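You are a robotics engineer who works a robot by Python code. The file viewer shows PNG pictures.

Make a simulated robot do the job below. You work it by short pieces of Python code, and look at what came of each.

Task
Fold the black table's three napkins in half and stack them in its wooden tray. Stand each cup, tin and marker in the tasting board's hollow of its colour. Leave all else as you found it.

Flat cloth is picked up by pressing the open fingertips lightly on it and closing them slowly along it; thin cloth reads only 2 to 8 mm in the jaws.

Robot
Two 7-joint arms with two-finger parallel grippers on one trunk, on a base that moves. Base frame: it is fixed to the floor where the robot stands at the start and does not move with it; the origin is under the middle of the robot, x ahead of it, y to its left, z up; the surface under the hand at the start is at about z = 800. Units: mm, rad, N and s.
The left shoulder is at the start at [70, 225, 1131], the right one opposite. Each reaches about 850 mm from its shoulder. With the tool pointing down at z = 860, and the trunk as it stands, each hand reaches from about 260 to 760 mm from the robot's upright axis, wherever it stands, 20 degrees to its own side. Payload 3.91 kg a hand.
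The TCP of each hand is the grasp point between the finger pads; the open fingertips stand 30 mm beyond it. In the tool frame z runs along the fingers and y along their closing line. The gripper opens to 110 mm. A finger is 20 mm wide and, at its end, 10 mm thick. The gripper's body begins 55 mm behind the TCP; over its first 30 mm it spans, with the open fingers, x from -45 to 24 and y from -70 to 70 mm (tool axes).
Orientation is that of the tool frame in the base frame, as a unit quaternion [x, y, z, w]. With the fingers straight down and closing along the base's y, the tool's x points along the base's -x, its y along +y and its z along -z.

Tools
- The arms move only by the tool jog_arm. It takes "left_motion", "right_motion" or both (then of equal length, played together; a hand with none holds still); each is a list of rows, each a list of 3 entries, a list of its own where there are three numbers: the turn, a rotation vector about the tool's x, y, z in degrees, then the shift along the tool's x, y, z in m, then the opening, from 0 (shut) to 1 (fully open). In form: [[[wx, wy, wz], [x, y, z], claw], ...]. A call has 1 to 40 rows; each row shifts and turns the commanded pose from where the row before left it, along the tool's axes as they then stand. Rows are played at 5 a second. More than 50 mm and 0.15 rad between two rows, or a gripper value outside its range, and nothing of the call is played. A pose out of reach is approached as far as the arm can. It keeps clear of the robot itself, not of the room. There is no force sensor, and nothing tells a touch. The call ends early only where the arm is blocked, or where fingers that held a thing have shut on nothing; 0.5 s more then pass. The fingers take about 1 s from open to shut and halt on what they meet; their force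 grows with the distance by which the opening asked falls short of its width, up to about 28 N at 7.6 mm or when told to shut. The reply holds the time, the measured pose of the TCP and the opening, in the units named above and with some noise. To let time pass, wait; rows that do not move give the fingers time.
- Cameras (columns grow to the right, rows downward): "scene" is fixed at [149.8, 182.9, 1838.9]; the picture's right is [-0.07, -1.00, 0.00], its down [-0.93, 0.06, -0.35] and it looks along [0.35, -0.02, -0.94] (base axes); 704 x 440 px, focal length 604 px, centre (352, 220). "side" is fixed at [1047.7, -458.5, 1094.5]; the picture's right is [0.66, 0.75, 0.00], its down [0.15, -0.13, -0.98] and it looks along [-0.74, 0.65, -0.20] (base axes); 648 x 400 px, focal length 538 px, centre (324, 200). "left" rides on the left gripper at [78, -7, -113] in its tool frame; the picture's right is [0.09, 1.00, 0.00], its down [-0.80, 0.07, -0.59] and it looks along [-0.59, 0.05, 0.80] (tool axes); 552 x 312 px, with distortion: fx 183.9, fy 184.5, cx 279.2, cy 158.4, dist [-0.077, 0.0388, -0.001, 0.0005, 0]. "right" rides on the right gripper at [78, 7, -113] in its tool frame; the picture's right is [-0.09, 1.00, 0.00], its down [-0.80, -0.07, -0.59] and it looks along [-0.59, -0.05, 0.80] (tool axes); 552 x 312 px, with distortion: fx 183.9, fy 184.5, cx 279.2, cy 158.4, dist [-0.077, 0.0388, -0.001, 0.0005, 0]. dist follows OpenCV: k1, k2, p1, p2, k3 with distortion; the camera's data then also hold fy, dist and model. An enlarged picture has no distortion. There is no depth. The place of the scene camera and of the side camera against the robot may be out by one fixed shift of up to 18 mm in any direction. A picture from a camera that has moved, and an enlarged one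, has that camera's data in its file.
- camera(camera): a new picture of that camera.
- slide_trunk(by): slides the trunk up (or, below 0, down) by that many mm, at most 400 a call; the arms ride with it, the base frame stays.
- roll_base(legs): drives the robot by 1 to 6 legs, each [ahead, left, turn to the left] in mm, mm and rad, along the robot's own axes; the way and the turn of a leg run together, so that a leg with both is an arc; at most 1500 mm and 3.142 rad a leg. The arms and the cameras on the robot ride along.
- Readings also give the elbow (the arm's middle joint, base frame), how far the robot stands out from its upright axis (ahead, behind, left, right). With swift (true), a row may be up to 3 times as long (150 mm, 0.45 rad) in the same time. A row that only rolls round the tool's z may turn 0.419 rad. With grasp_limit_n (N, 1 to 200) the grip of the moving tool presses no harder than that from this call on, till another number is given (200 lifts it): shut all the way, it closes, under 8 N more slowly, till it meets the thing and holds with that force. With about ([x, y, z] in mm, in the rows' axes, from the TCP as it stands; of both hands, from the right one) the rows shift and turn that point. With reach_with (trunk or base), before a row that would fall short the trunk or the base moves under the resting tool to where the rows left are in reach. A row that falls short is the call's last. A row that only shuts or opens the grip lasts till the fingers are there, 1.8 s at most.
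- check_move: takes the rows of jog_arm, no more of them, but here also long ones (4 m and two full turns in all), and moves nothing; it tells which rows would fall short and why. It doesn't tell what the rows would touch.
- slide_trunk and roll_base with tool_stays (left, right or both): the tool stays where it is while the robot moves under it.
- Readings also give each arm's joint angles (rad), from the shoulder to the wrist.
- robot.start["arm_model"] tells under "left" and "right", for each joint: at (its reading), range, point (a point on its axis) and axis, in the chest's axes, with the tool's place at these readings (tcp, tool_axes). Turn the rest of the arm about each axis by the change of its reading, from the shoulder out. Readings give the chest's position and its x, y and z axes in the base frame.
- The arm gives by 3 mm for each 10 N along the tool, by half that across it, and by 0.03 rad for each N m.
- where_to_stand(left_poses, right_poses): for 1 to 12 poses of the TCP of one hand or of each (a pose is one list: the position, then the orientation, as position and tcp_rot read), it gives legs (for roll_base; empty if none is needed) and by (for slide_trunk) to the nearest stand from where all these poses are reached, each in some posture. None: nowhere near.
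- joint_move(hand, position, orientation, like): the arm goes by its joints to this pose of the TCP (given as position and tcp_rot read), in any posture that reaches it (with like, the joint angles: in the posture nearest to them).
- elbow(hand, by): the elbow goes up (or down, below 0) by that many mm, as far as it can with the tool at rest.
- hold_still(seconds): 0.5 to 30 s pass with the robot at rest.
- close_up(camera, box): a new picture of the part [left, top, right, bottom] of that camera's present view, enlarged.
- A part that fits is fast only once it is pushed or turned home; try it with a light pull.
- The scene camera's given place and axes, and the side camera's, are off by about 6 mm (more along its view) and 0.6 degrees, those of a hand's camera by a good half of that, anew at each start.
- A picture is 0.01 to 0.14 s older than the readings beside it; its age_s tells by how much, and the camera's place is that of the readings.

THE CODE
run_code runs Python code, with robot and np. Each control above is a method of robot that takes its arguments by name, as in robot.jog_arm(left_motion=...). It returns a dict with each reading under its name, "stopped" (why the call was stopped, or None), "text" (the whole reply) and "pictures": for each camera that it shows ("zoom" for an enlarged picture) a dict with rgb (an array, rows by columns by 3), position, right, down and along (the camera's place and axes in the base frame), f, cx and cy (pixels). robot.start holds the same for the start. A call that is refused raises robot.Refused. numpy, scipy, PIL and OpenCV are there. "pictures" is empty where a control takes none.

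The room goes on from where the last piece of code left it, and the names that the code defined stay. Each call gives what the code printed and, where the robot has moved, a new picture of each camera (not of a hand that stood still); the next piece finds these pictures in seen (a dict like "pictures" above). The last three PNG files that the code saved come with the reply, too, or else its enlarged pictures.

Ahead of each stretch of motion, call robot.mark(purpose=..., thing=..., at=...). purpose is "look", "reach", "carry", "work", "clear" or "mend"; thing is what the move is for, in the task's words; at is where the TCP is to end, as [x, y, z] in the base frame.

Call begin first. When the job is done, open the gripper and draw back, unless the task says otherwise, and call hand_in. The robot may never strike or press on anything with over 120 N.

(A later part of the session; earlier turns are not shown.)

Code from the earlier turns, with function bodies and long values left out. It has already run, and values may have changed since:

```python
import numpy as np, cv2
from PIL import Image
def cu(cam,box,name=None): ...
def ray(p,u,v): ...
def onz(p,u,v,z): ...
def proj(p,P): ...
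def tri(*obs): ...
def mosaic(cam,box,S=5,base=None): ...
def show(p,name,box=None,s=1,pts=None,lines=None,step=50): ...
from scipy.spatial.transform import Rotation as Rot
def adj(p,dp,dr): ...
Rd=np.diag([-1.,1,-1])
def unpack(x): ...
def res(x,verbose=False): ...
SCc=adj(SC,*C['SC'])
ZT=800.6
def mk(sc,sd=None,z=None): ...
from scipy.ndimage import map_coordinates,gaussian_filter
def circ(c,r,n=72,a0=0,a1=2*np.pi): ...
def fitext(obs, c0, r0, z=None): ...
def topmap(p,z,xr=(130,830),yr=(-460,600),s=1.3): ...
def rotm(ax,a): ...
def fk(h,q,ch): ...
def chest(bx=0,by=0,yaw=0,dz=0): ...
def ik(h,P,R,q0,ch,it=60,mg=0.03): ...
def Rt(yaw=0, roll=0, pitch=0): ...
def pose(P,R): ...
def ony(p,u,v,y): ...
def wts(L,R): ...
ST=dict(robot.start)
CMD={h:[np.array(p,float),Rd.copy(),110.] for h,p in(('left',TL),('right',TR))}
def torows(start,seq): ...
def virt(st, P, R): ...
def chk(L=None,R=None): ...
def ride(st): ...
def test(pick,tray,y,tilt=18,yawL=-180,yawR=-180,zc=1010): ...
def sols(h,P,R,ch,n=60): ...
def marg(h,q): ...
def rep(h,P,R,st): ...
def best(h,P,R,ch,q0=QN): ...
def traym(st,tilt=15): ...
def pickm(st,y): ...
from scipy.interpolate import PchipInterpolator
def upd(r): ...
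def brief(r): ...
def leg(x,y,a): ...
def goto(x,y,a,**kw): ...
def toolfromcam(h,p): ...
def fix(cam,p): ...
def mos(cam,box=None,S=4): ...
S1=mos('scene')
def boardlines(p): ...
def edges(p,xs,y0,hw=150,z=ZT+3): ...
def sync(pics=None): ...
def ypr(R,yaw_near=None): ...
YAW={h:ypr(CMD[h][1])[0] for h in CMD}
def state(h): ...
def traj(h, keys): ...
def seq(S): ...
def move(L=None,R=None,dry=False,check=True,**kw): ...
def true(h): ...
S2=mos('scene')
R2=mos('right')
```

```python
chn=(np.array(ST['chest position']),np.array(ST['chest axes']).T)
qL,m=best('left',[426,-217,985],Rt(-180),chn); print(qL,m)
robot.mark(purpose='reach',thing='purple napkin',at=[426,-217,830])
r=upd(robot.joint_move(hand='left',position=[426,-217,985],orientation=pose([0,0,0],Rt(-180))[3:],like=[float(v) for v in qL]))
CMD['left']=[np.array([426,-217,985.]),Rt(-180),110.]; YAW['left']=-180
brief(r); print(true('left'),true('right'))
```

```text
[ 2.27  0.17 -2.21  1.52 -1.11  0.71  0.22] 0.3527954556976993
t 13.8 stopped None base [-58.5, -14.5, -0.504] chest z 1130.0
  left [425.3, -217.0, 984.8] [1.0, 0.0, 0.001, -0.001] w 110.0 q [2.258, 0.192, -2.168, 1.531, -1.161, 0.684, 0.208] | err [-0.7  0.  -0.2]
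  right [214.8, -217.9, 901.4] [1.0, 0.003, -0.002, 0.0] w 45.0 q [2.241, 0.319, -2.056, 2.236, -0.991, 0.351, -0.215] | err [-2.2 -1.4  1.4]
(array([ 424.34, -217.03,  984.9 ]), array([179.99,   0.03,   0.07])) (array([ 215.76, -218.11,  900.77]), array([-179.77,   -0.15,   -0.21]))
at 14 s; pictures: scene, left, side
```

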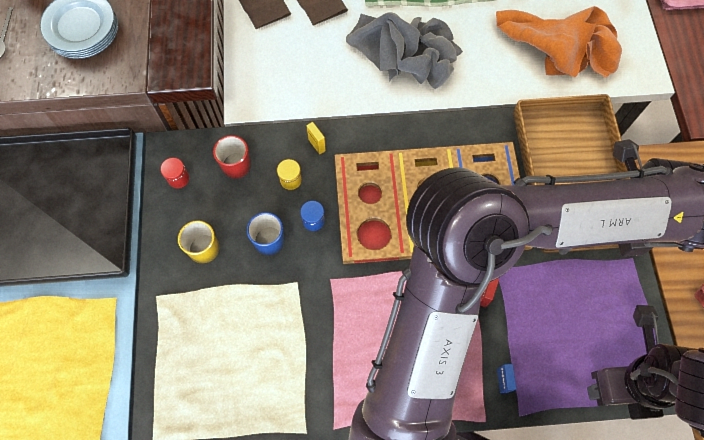

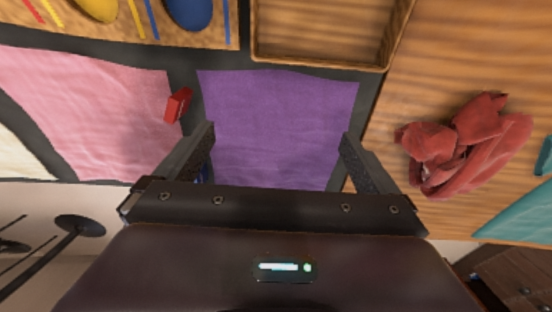

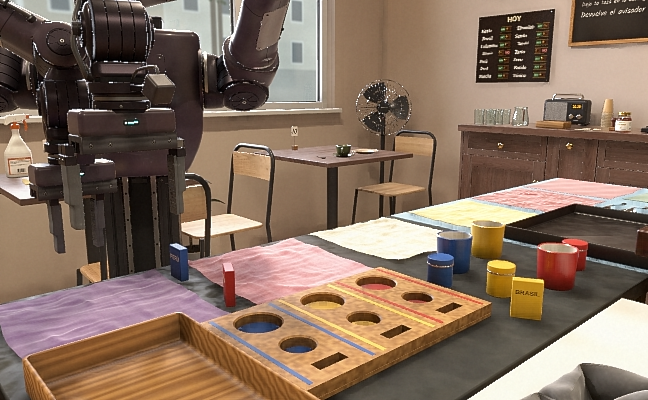

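```python
r=move(L=[(7,dict(p=[427,-217,848],w=45)),(4,dict(z=830.5))],R=[(7,dict(p=[223,-216,846])),(4,dict(z=830.0))])
print(true('left'),true('right'))
D=mos('side',[0,200,260,400],4); show(D,'a.png')
```

```text
left_motion 11 rows, max step 27.5 mm 0.000 rad
right_motion 11 rows, max step 10.4 mm 0.000 rad
t 16.8 stopped None base [-58.5, -14.5, -0.504] chest z 1129.7
  left [426.8, -216.6, 831.3] [1.0, 0.0, 0.002, -0.001] w 44.9 q [1.929, 0.187, -2.21, 1.508, -1.025, 0.379, 0.244] | err [-0.2  0.4  0.8]
  right [220.7, -217.4, 831.4] [1.0, 0.002, -0.002, 0.001] w 43.7 q [2.084, 0.227, -2.176, 2.161, -0.915, 0.173, -0.243] | err [-2.3 -1.4  1.4]
(array([ 425.76, -216.58,  831.26]), array([179.99,  -0.04,   0.18])) (array([ 221.72, -217.45,  830.76]), array([-179.79,   -0.18,   -0.28]))
at 17 s; pictures: scene, right, left, side, a.png
```

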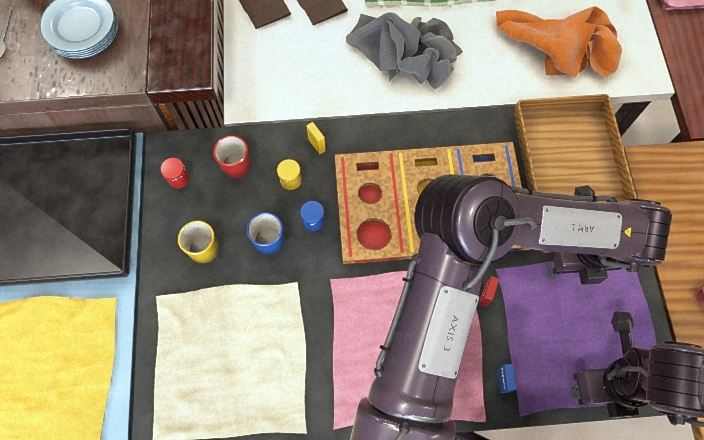

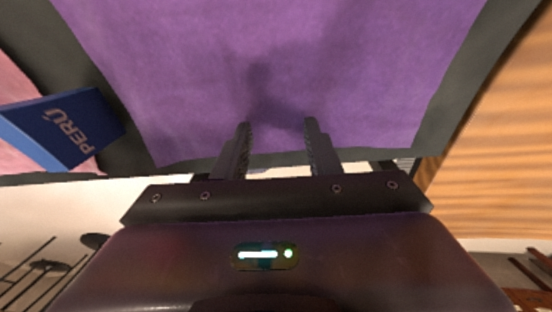

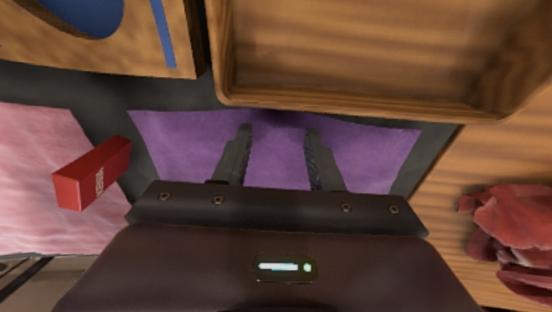

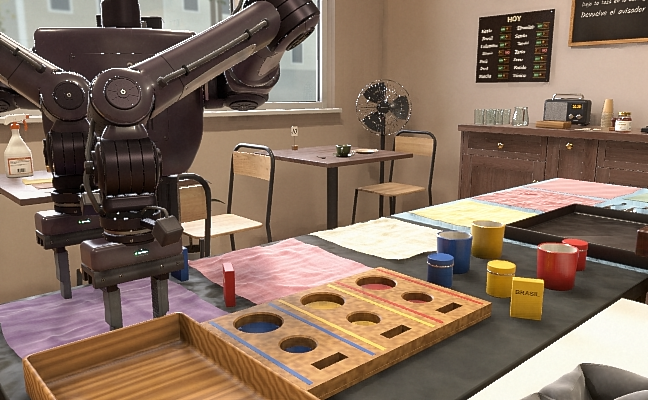

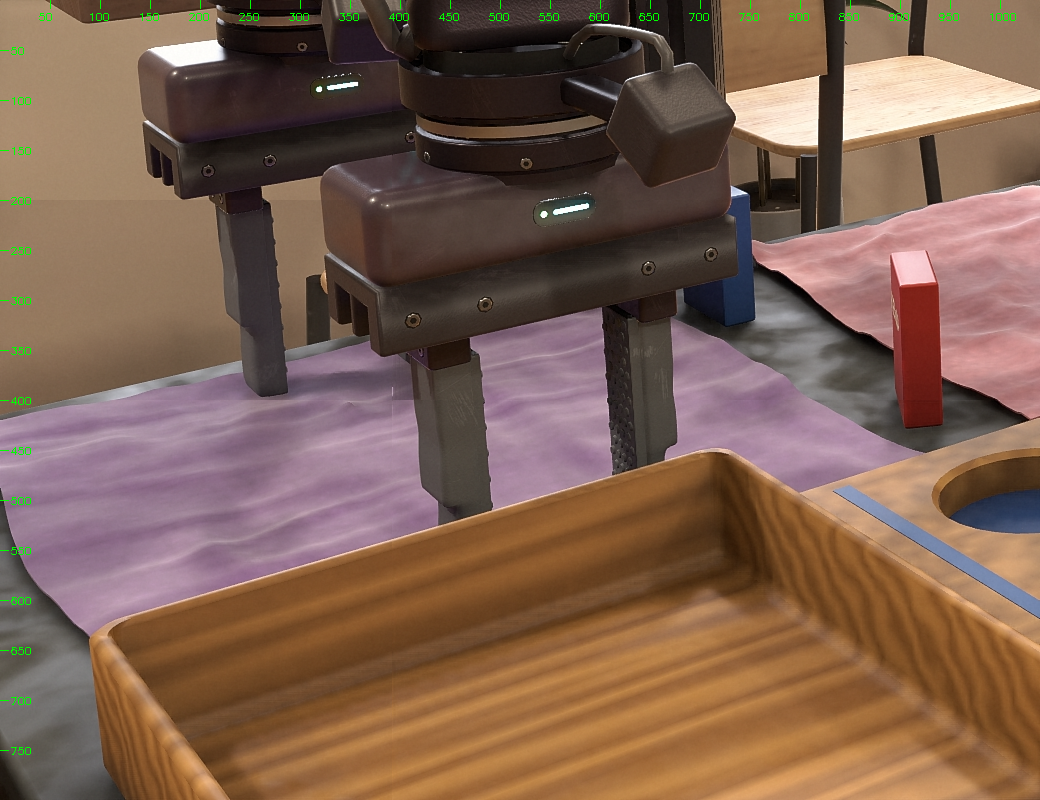

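```python
robot.mark(purpose='work',thing='purple napkin',at=[426,-217,830])
r=move(L=[(2,dict(z=829.7)),(11,dict(w=0)),(2,{})],R=[(2,dict(z=828.5)),(11,dict(w=0)),(2,{})])
print(true('left'),true('right'))
show(mos('side',[0,200,260,400],4),'a.png')
show(mos('left',[130,80,430,200],4),'b.png');show(mos('right',[130,60,430,200],4),'c.png')
```

```text
left_motion 15 rows, max step 0.4 mm 0.000 rad
right_motion 15 rows, max step 0.8 mm 0.000 rad
t 21.9 stopped None base [-58.5, -14.5, -0.504] chest z 1129.7
  left [426.9, -216.0, 831.3] [1.0, 0.0, 0.002, -0.001] w 2.0 q [1.929, 0.188, -2.208, 1.508, -1.025, 0.377, 0.244] | err [-0.1  1.   1.6]
  right [220.7, -216.8, 831.3] [1.0, 0.0, 0.0, 0.0] w 2.0 q [2.082, 0.229, -2.175, 2.162, -0.916, 0.166, -0.237] | err [-2.3 -0.8  2.8]
(array([ 425.88, -216.03,  831.24]), array([-179.99,   -0.06,    0.19])) (array([ 221.72, -216.88,  830.74]), array([-180.  ,   -0.14,   -0.04]))
at 22 s; pictures: scene, right, left, side, a.png, b.png, c.png
```

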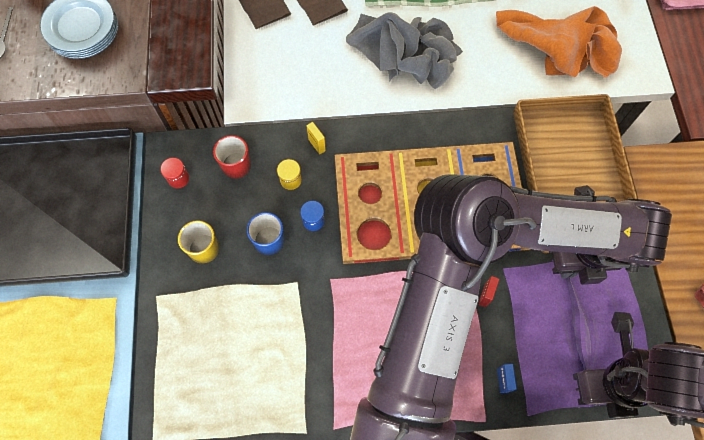

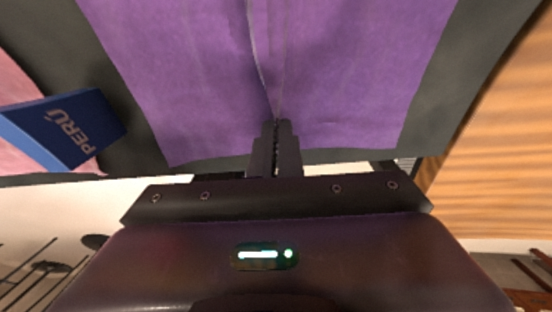

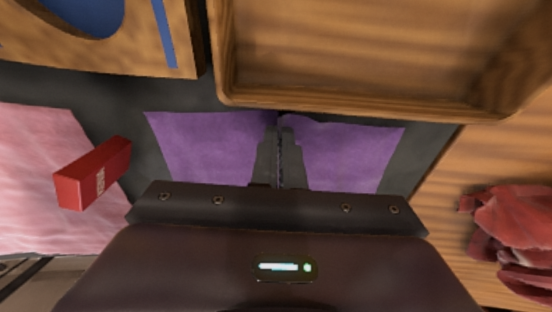

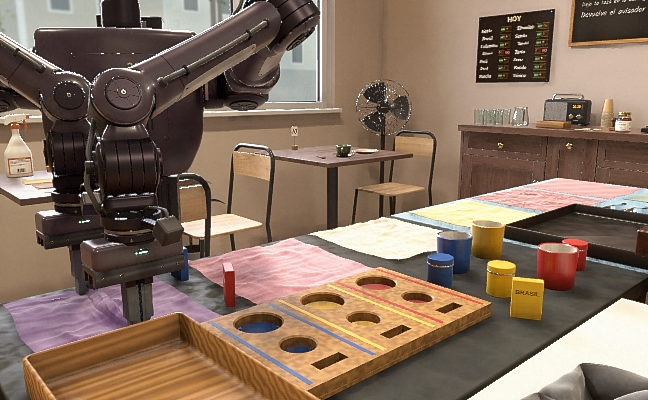

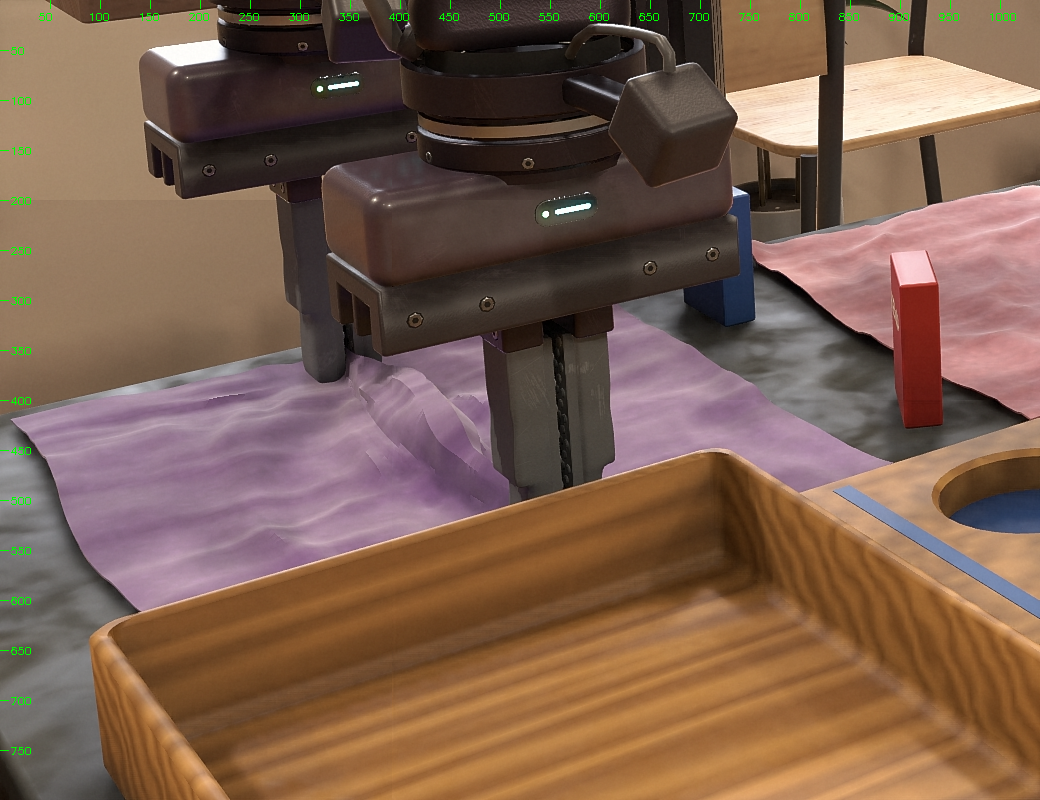

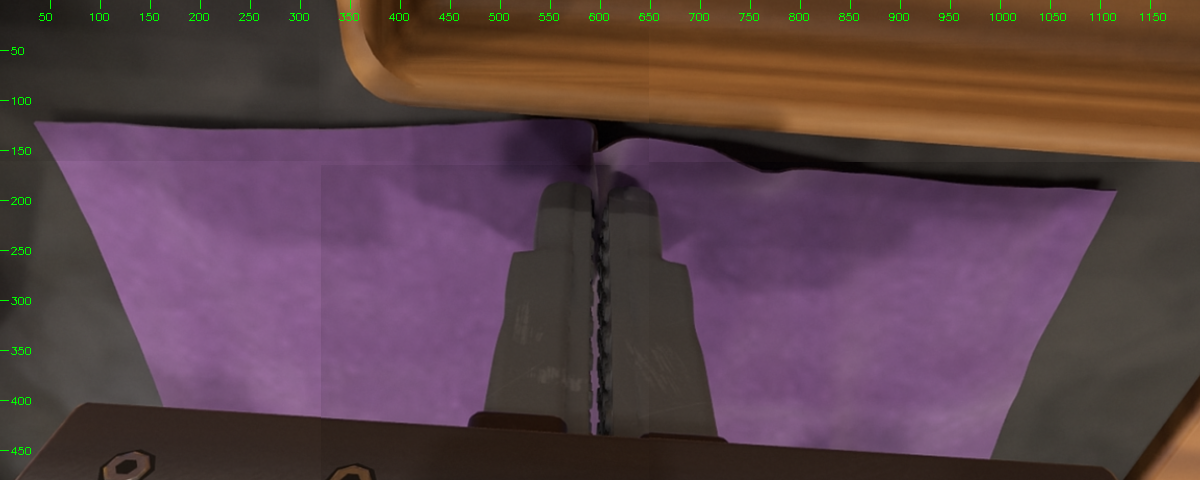

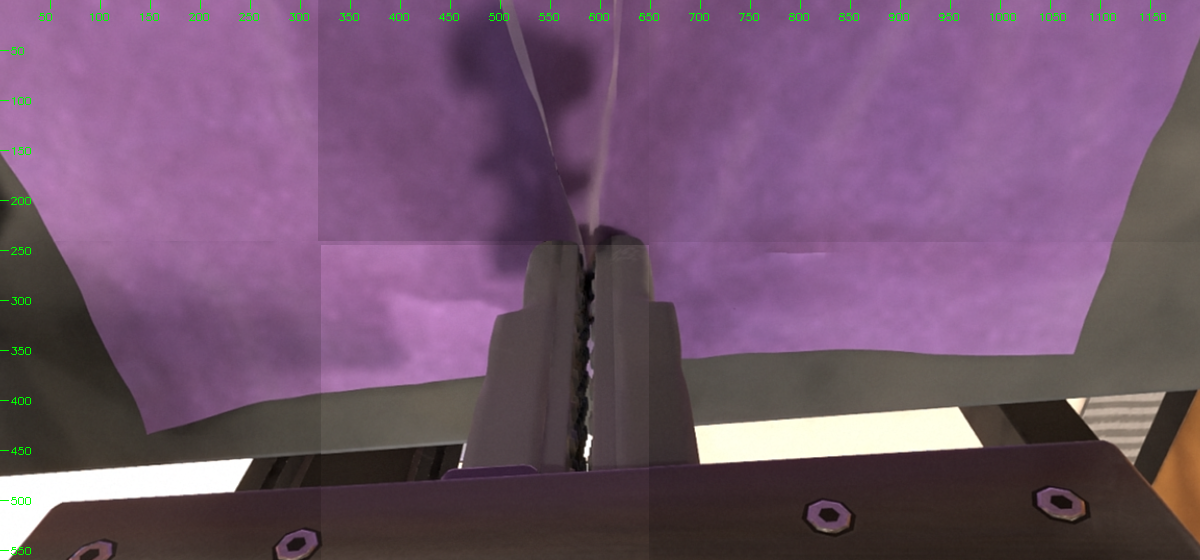

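```python
print(edges(mos('scene'),[200,240,300,360,410],-217))
robot.mark(purpose='work',thing='purple napkin',at=[426,-217,995])
r=move(L=[(3,dict(z=845)),(8,dict(z=945)),(5,dict(z=995))],R=[(3,dict(z=844.3)),(8,dict(z=944.3)),(5,dict(z=994.3))])
print(true('left'),true('right'))
D=mos('side',[0,120,260,360],4); show(D,'a.png')
show(mos('left',[130,40,430,200],4),'b.png');show(mos('right',[130,0,430,200],4),'c.png')
```

```text
[[ 200.   -217.   -217.   -217.      0.  ]
 [ 240.   -217.   -217.   -217.      0.  ]
 [ 300.   -284.   -204.   -244.     80.  ]
 [ 360.   -222.   -211.5  -216.75   10.5 ]
 [ 410.   -235.5  -216.   -225.75   19.5 ]]
left_motion 16 rows, max step 14.4 mm 0.000 rad
right_motion 16 rows, max step 14.4 mm 0.000 rad
t 26.3 stopped None base [-58.5, -14.5, -0.504] chest z 1130.1
  left [426.4, -216.7, 995.1] [1.0, 0.0, 0.002, 0.0] w 2.0 q [2.231, 0.211, -2.101, 1.503, -1.25, 0.66, 0.157] | err [-0.6  0.3  0.1]
  right [221.9, -216.3, 995.3] [1.0, 0.0, 0.0, 0.0] w 2.0 q [2.433, 0.386, -1.925, 2.192, -1.086, 0.635, -0.251] | err [-1.1 -0.3  1. ]
(array([ 425.26, -216.85,  995.13]), array([-179.99,   -0.07,    0.13])) (array([ 222.77, -216.6 ,  994.97]), array([179.98,  -0.11,  -0.06]))
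at 27 s; pictures: scene, right, left, side, a.png, b.png, c.png
```

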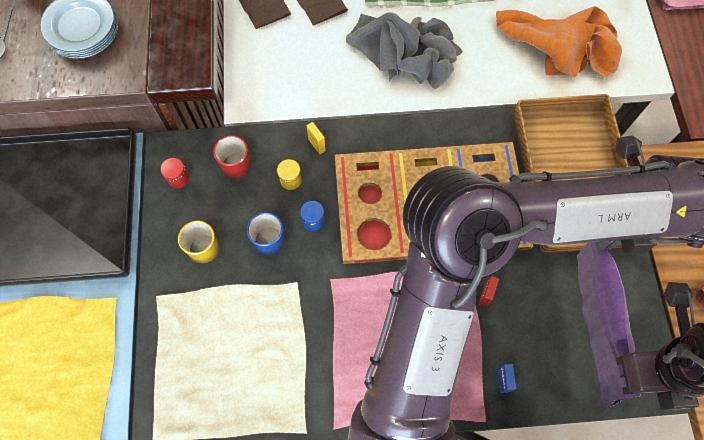

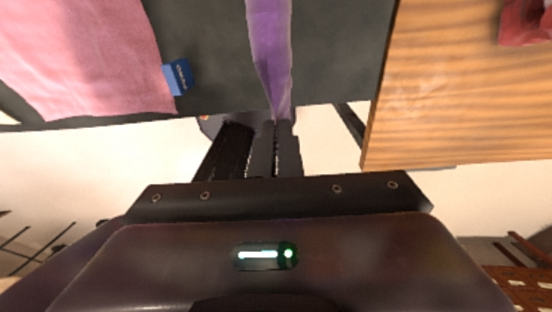

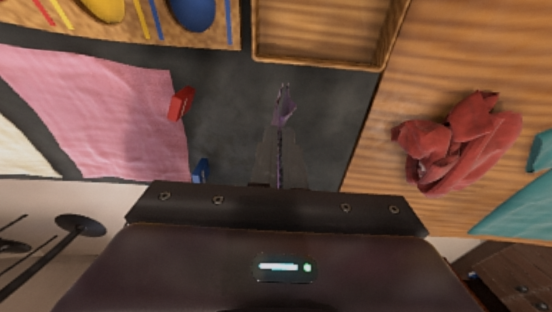

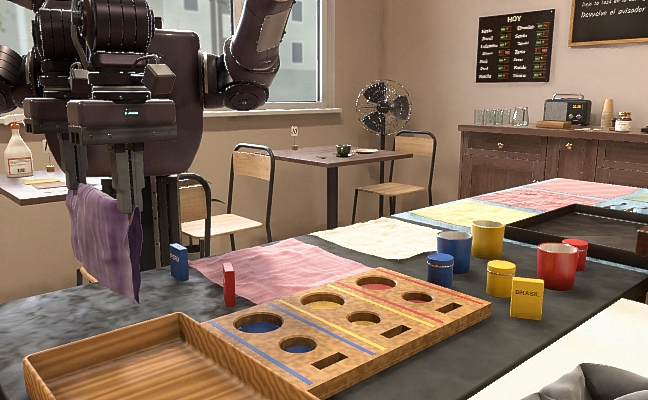

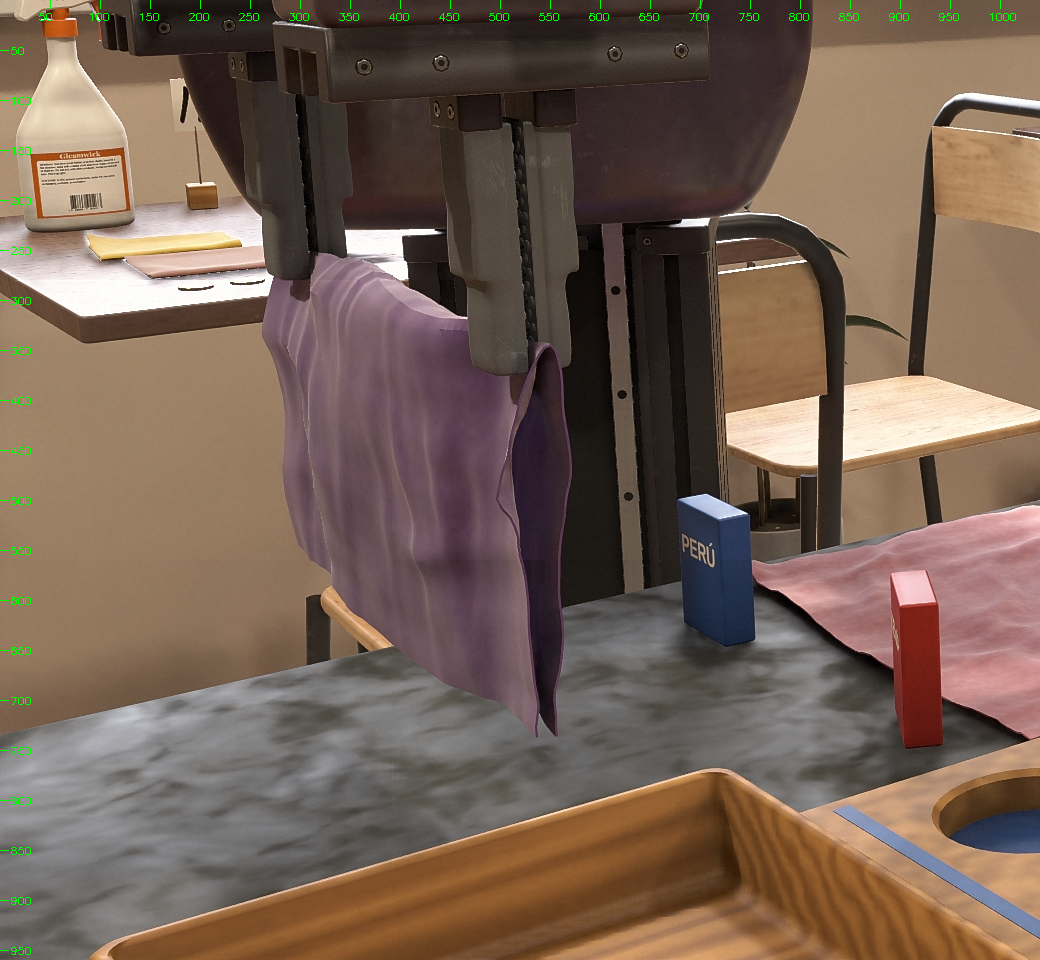

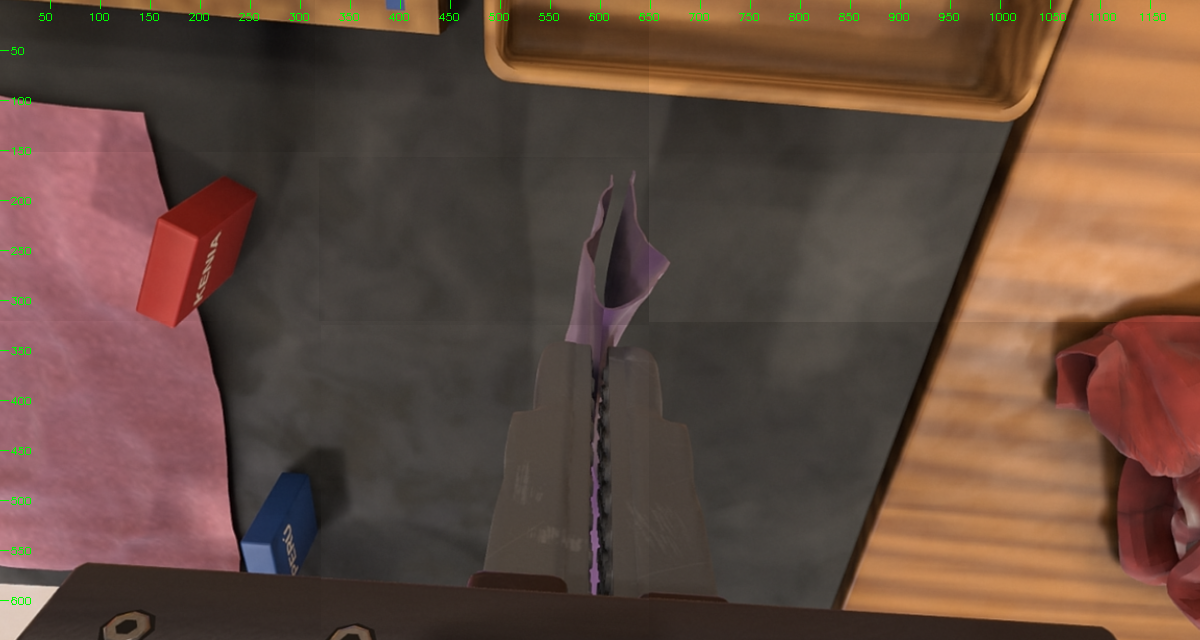

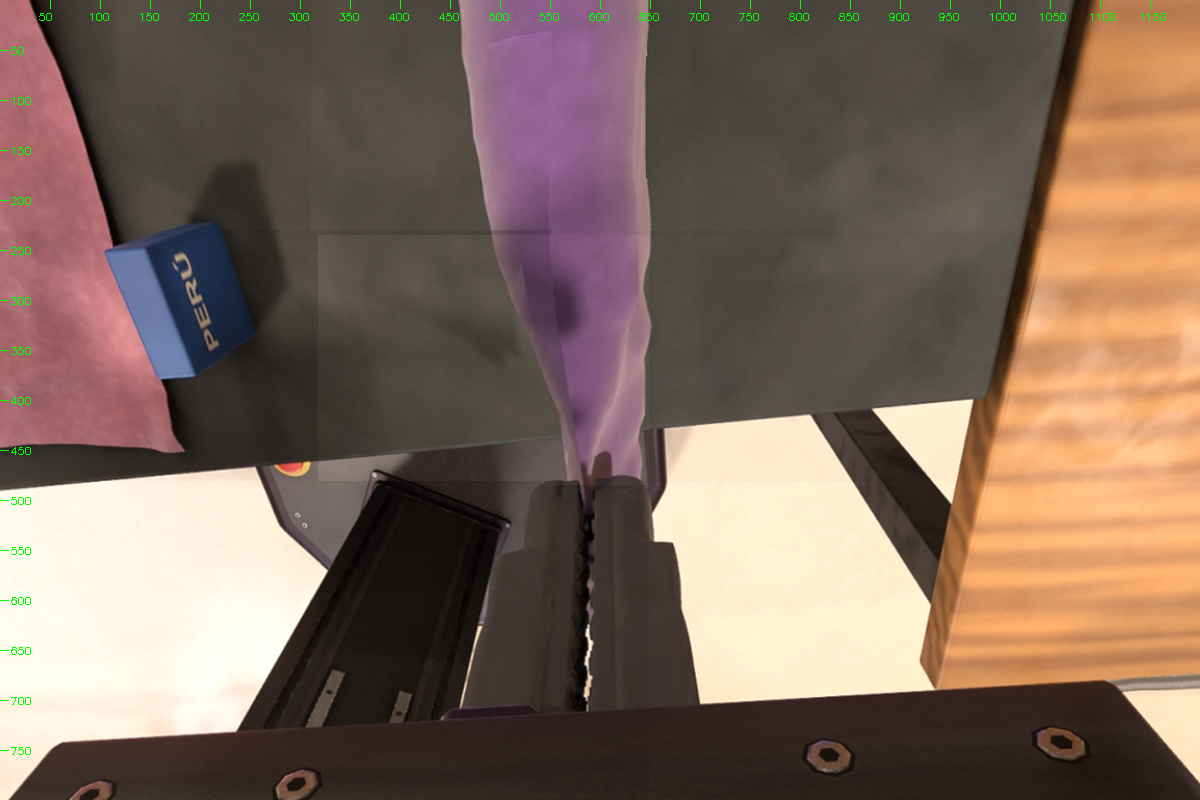

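```python
print(ony(D,537,737,-223),ony(D,556,736,-217),ony(D,545,345,-217),ony(D,303,548,-222))
robot.mark(purpose='carry',thing='purple napkin',at=[717,-209,843])
r=goto(100,-15,-.504)
print(r['text'][:300] if r['stopped'] else '')
for h in CMD: print(h,true(h),CMD[h][0],state(h))
```

```text
[ 432.88 -223.    849.42] [ 432.68 -217.    848.08] [ 445.19 -217.    974.29] [ 202.39 -222.    855.07]
t 29.0 stopped None base [104.3, -17.2, -0.499] chest z 1130.1
  left [585.4, -216.6, 994.9] [1.0, -0.001, 0.0, -0.001] w 2.0 q [2.231, 0.208, -2.103, 1.497, -1.251, 0.665, 0.154] | err [-5.41  0.67 -0.1 ]
  right [380.4, -215.8, 995.4] [1.0, 0.0, 0.0, 0.0] w 2.0 q [2.433, 0.386, -1.925, 2.192, -1.086, 0.635, -0.251] | err [-6.4   1.49  1.1 ]

left (array([ 584.42, -216.73,  995.25]), array([179.95,  -0.05,  -0.03])) [ 590.81 -217.27  995.  ] [ 590.81 -217.27  995.   -179.71    0.     -0.      0.  ]
right (array([ 381.57, -216.16,  994.88]), array([179.96,  -0.1 ,  -0.07])) [ 386.8  -217.29  994.3 ] [ 386.8  -217.29  994.3  -179.71   -0.01   -0.02    0.  ]
at 30 s; pictures: scene, right, left, side
```

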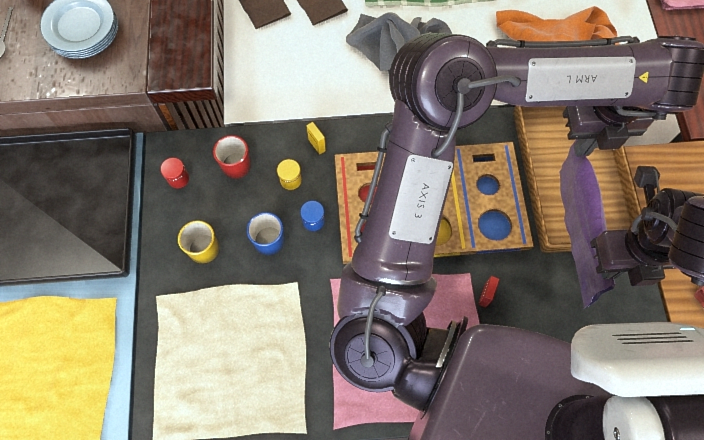

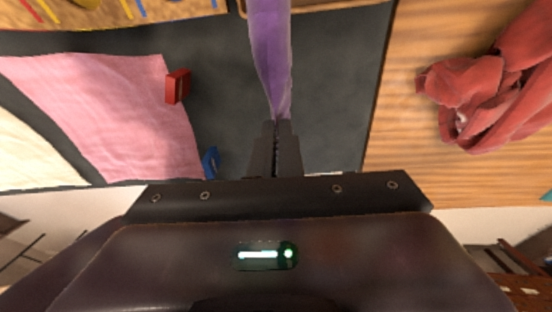

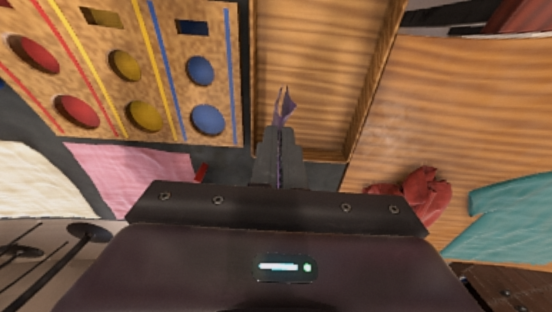

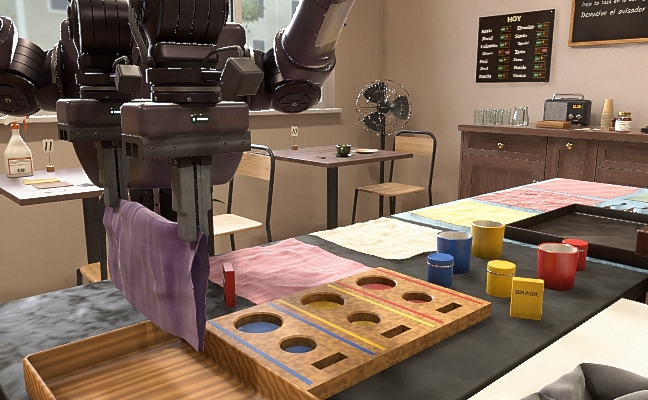

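```python
def sync2():
    for h in CMD:
        P,R=toolfromcam(h,robot.camera(camera=h)['pictures'][h]); CMD[h][0]=P; CMD[h][1]=R
def goto(x,y,a,**kw):
    a0=ST['robot x, y, heading'][2]
    r=upd(robot.roll_base(legs=[leg(x,y,a)],**kw)); sync2()
    if not kw:
        for h in YAW: YAW[h]+=np.degrees(r['robot x, y, heading'][2]-a0)
    brief(r); return r
sync2()
TILT=12
def tip(x,y,z,t=TILT):
    return dict(p=[x,y+30*np.sin(np.radians(t)),z+30*np.cos(np.radians(t))],roll=-t,yaw=-180,pitch=0)
XL,XR=717,514
def laykeys(x,dz=0,y0=-337,y1=-215):
    return [(5,dict(p=[x-35,-295,995],roll=-6,yaw=-180)),(4,tip(x,y0+2,958)),(4,tip(x,y0,932+dz)),(3,tip(x,y0+13,919+dz)),(3,tip(x,y0+38,903+dz)),(4,tip(x,-262,866+dz)),(4,tip(x,y1-13,829+dz)),(4,tip(x,y1,814+dz))]
SL=traj('left',laykeys(XL)); SR=traj('right',laykeys(XR))
print(np.c_[SL[:,:5],SR[:,:3]].round(1))
move(L=SL,R=SR,dry=True)
```

```text
[[ 593.  -223.2  994.9 -180.    -0.4  389.8 -222.6  994.9]
 [ 613.3 -239.1  994.9 -180.    -1.5  410.1 -238.7  994.9]
 [ 639.2 -259.7  995.  -180.    -2.9  436.1 -259.4  995. ]
 [ 664.3 -279.9  995.  -180.    -4.5  461.2 -279.8  995. ]
 [ 682.  -295.   995.  -180.    -6.   479.  -295.   995. ]
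 [ 694.2 -306.2  994.4 -180.    -7.7  491.2 -306.2  994.4]
 [ 705.5 -316.8  992.7 -180.    -9.7  502.5 -316.8  992.7]
 [ 713.8 -325.   990.2 -180.   -11.3  510.8 -325.   990.2]
 [ 717.  -328.8  987.3 -180.   -12.   514.  -328.8  987.3]
 [ 717.  -329.6  982.6 -180.   -12.   514.  -329.6  982.6]
 [ 717.  -330.2  975.4 -180.   -12.   514.  -330.2  975.4]
 [ 717.  -330.6  967.7 -180.   -12.   514.  -330.6  967.7]
 [ 717.  -330.8  961.3 -180.   -12.   514.  -330.8  961.3]
 [ 717.  -328.7  956.7 -180.   -12.   514.  -328.7  956.7]
 [ 717.  -323.7  952.7 -180.   -12.   514.  -323.7  952.7]
 [ 717.  -317.8  948.3 -180.   -12.   514.  -317.8  948.3]
 [ 717.  -310.7  943.6 -180.   -12.   514.  -310.7  943.6]
 [ 717.  -301.9  938.4 -180.   -12.   514.  -301.9  938.4]
 [ 717.  -292.8  932.3 -180.   -12.   514.  -292.8  932.3]
 [ 717.  -283.7  924.5 -180.   -12.   514.  -283.7  924.5]
 [ 717.  -274.3  915.1 -180.   -12.   514.  -274.3  915.1]
 [ 717.  -264.9  905.1 -180.   -12.   514.  -264.9  905.1]
 [ 717.  -255.8  895.3 -180.   -12.   514.  -255.8  895.3]
 [ 717.  -246.3  885.4 -180.   -12.   514.  -246.3  885.4]
 [ 717.  -236.7  874.9 -180.   -12.   514.  -236.7  874.9]
 [ 717.  -228.1  865.4 -180.   -12.   514.  -228.1  865.4]
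 [ 717.  -221.8  858.3 -180.   -12.   514.  -221.8  858.3]
 [ 717.  -217.1  853.  -180.   -12.   514.  -217.1  853. ]
 [ 717.  -212.9  848.2 -180.   -12.   514.  -212.9  848.2]
 [ 717.  -209.9  844.7 -180.   -12.   514.  -209.9  844.7]
 [ 717.  -208.8  843.3 -180.   -12.   514.  -208.8  843.3]]
left_motion 31 rows, max step 33.1 mm 0.035 rad
right_motion 31 rows, max step 33.2 mm 0.035 rad
CHECK every row is in reach
at 30 s; pictures: scene, side
```

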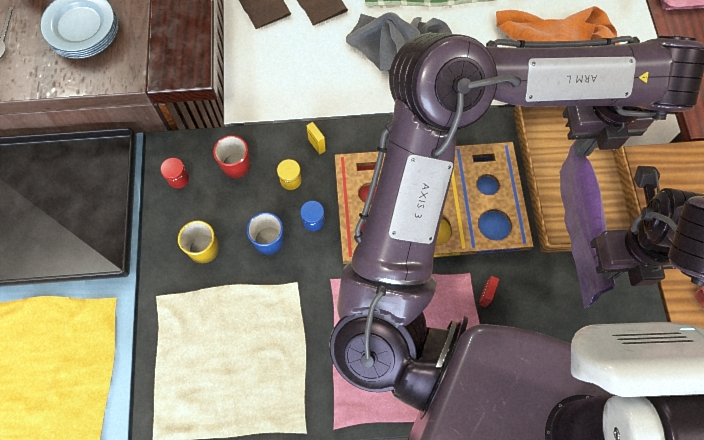

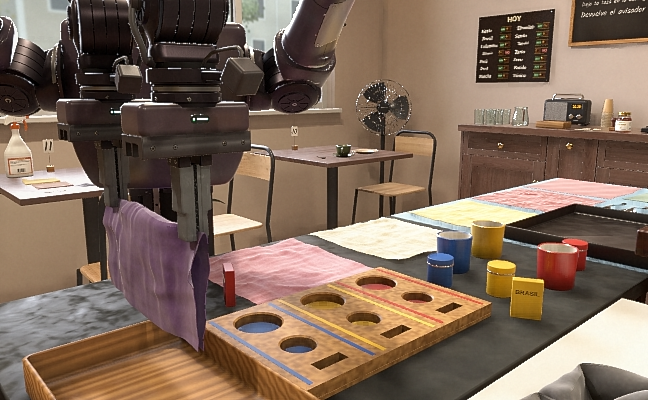

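```python
r=move(L=SL,R=SR,check=False)
print(true('left'),true('right'))
D=mos('side',[0,220,330,400],4); show(D,'a.png')
Lm=mos('left',[130,40,500,200],4);Rm=mos('right',[130,0,500,200],4); show(Lm,'b.png');show(Rm,'c.png')
```

```text
left_motion 31 rows, max step 33.1 mm 0.035 rad
right_motion 31 rows, max step 33.2 mm 0.035 rad
t 36.8 stopped None base [104.3, -17.1, -0.499] chest z 1130.3
  left [718.1, -208.3, 843.7] [0.995, -0.002, -0.001, 0.102] w 2.0 q [1.829, 0.333, -2.187, 1.171, -0.942, 0.457, -0.126] | err [1.1  0.46 0.36]
  right [512.2, -208.6, 844.2] [0.995, -0.001, 0.002, 0.102] w 2.0 q [2.025, -0.141, -2.161, 1.587, -1.112, 0.358, -0.41] | err [-1.8   0.16  0.86]
(array([ 717.01, -208.35,  843.68]), array([179.84, -11.85,  -0.14])) (array([ 513.3 , -208.67,  843.61]), array([179.9 , -11.86,   0.1 ]))
at 37 s; pictures: scene, right, left, side, a.png, b.png, c.png
```

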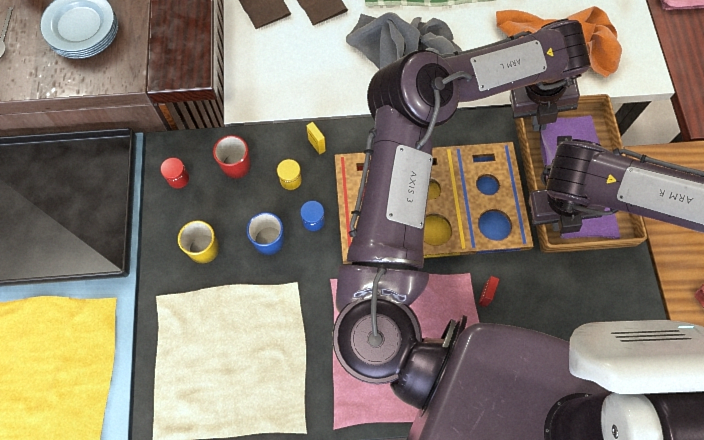

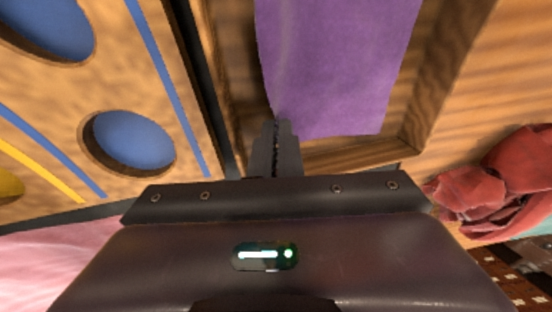

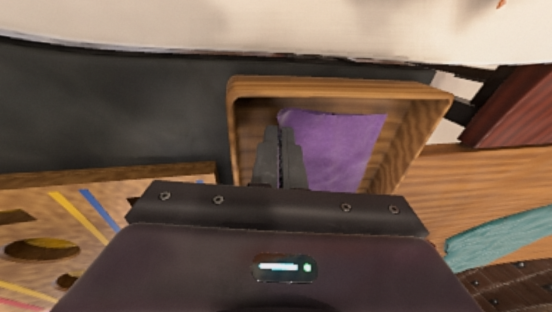

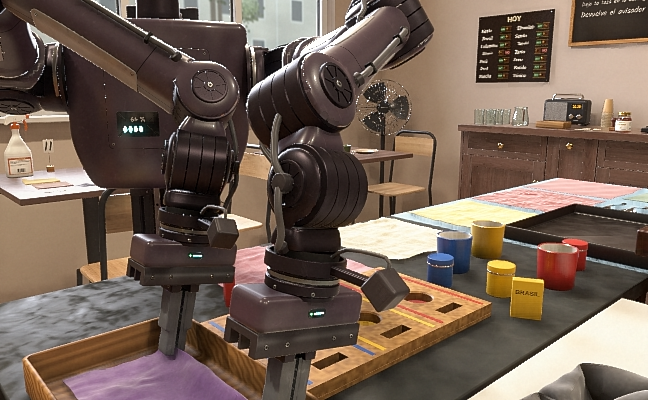

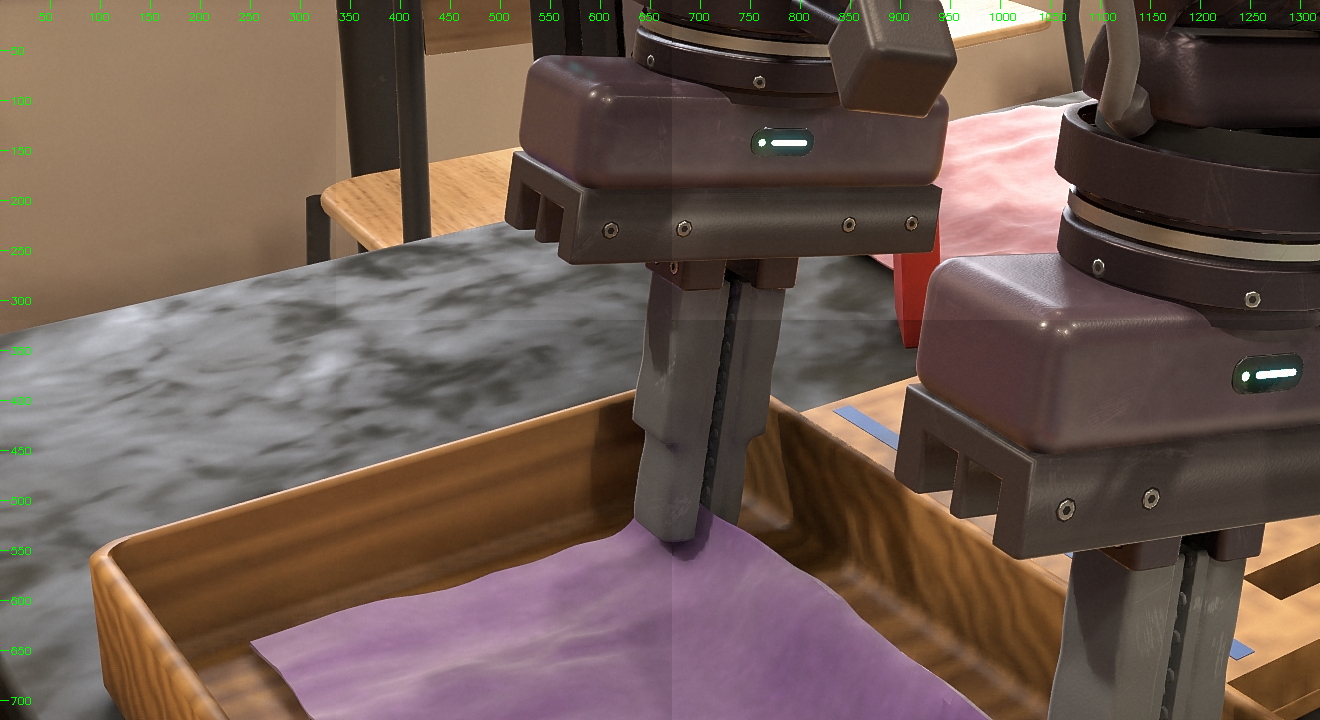

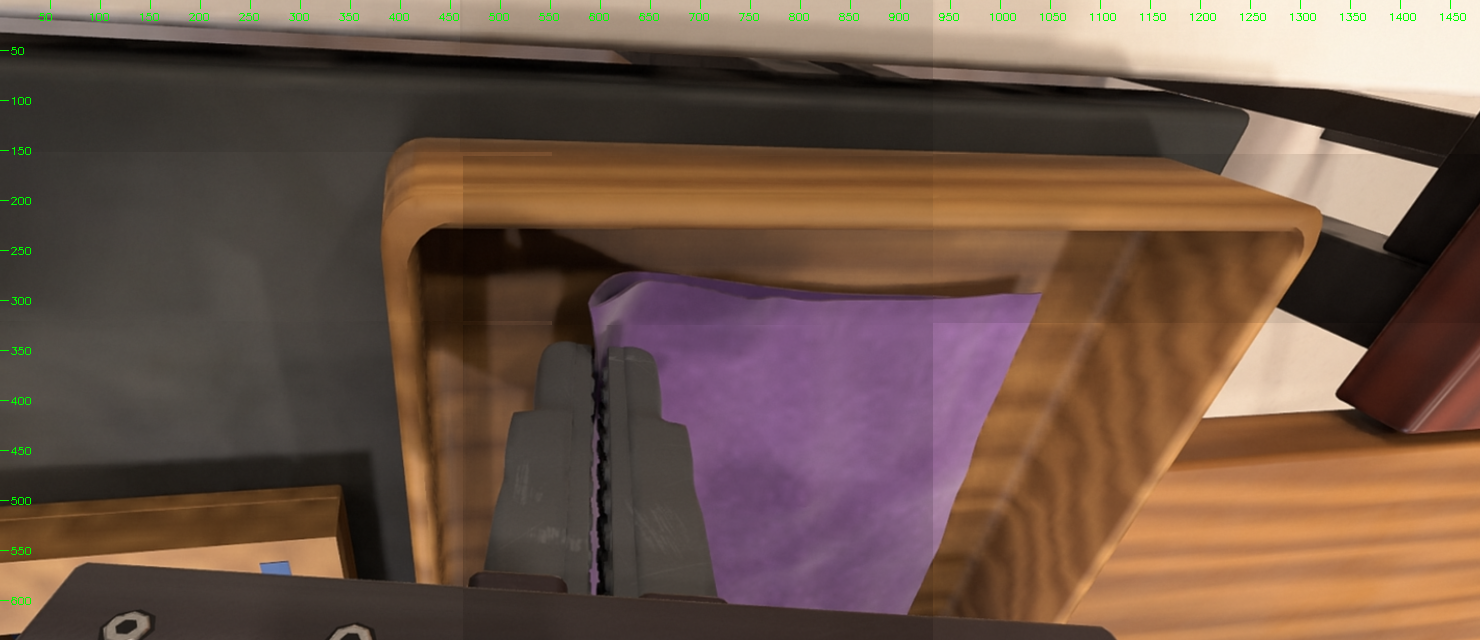

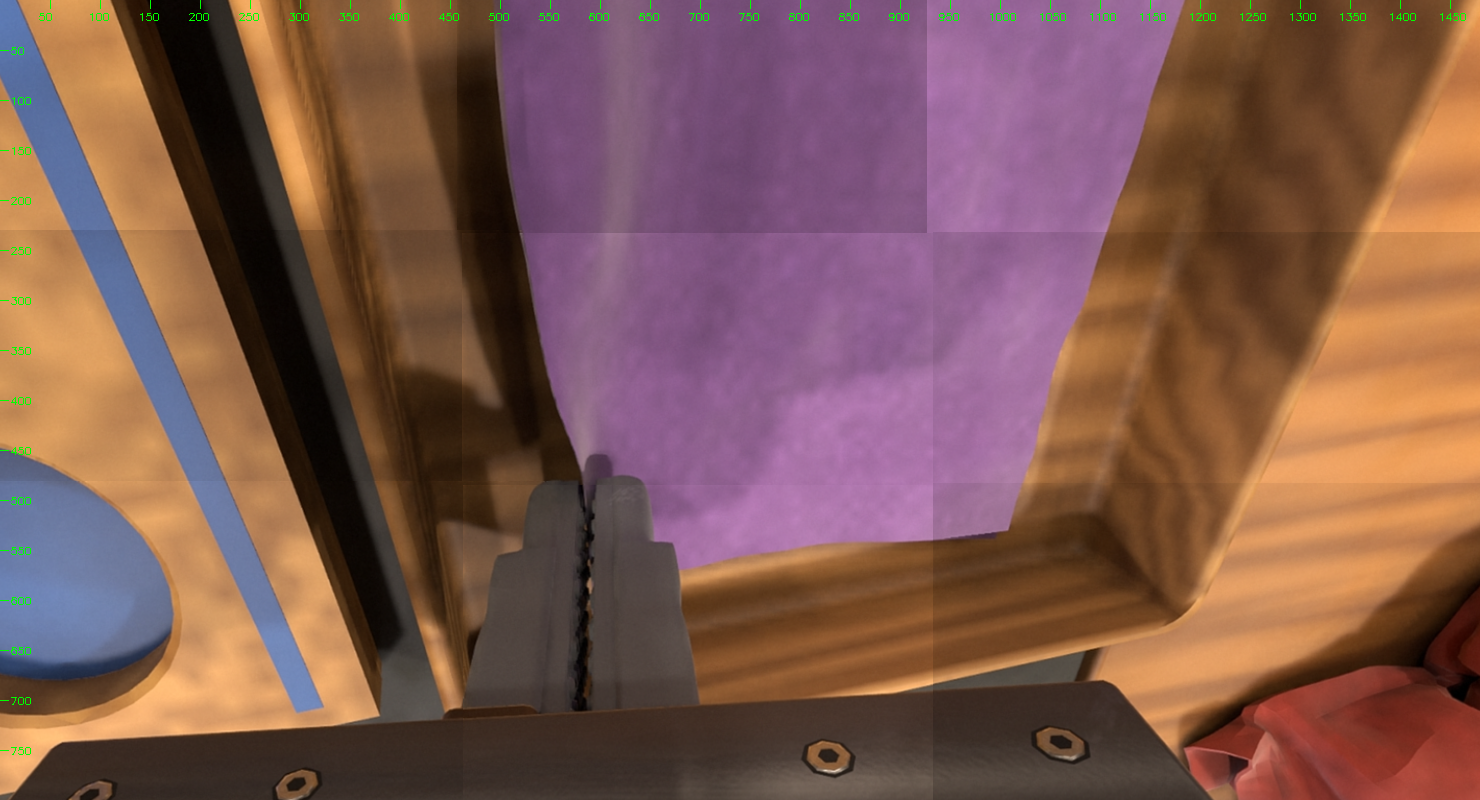

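```python
print(tri((D,250,641),(Rm,1008,530)),onz(Lm,1042,293,810),[onz(Rm,1095,512,z).round() for z in(803,805,807)])
def outkeys(h,end,yaw=-180):
    s=state(h)
    return [(2,dict(w=16)),(2,{}),(3,dict(y=s[1]+4,z=s[2]+28)),(3,dict(x=s[0]-18,y=s[1]+16,z=905,roll=-8,w=24)),(7,dict(p=end,roll=0,yaw=yaw,w=45))]
bx,by,_=100.5,-15,0
PK=(-60,200)
robot.mark(purpose='clear',thing='purple napkin',at=[583,-135,925])
r=move(L=outkeys('left',[423+bx-PK[0],80.5+by-PK[1],925],-182),R=outkeys('right',[219+bx-PK[0],87.7+by-PK[1],925],-182))
show(mos('side',[0,270,330,400],4),'a.png')
```

```text
(array([ 486.7, -324.6,  808.5]), [0.0, 0.0]) [ 736.04 -323.67  810.  ] [array([ 483., -355.,  803.]), array([ 485., -353.,  805.]), array([ 486., -351.,  807.])]
left_motion 17 rows, max step 25.3 mm 0.029 rad
right_motion 17 rows, max step 26.2 mm 0.029 rad
t 41.4 stopped None base [104.3, -17.1, -0.499] chest z 1130.1
  left [583.7, -134.3, 925.2] [1.0, -0.018, 0.002, -0.001] w 44.9 q [2.126, 0.501, -2.089, 1.808, -1.234, 0.407, 0.145] | err [0.2 0.2 0.2]
  right [378.1, -127.1, 926.0] [1.0, -0.019, 0.001, 0.0] w 45.1 q [2.138, 0.113, -1.78, 2.135, -1.141, 0.394, 0.016] | err [-1.4  0.2  1. ]
at 41 s; pictures: scene, right, left, side, a.png
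```

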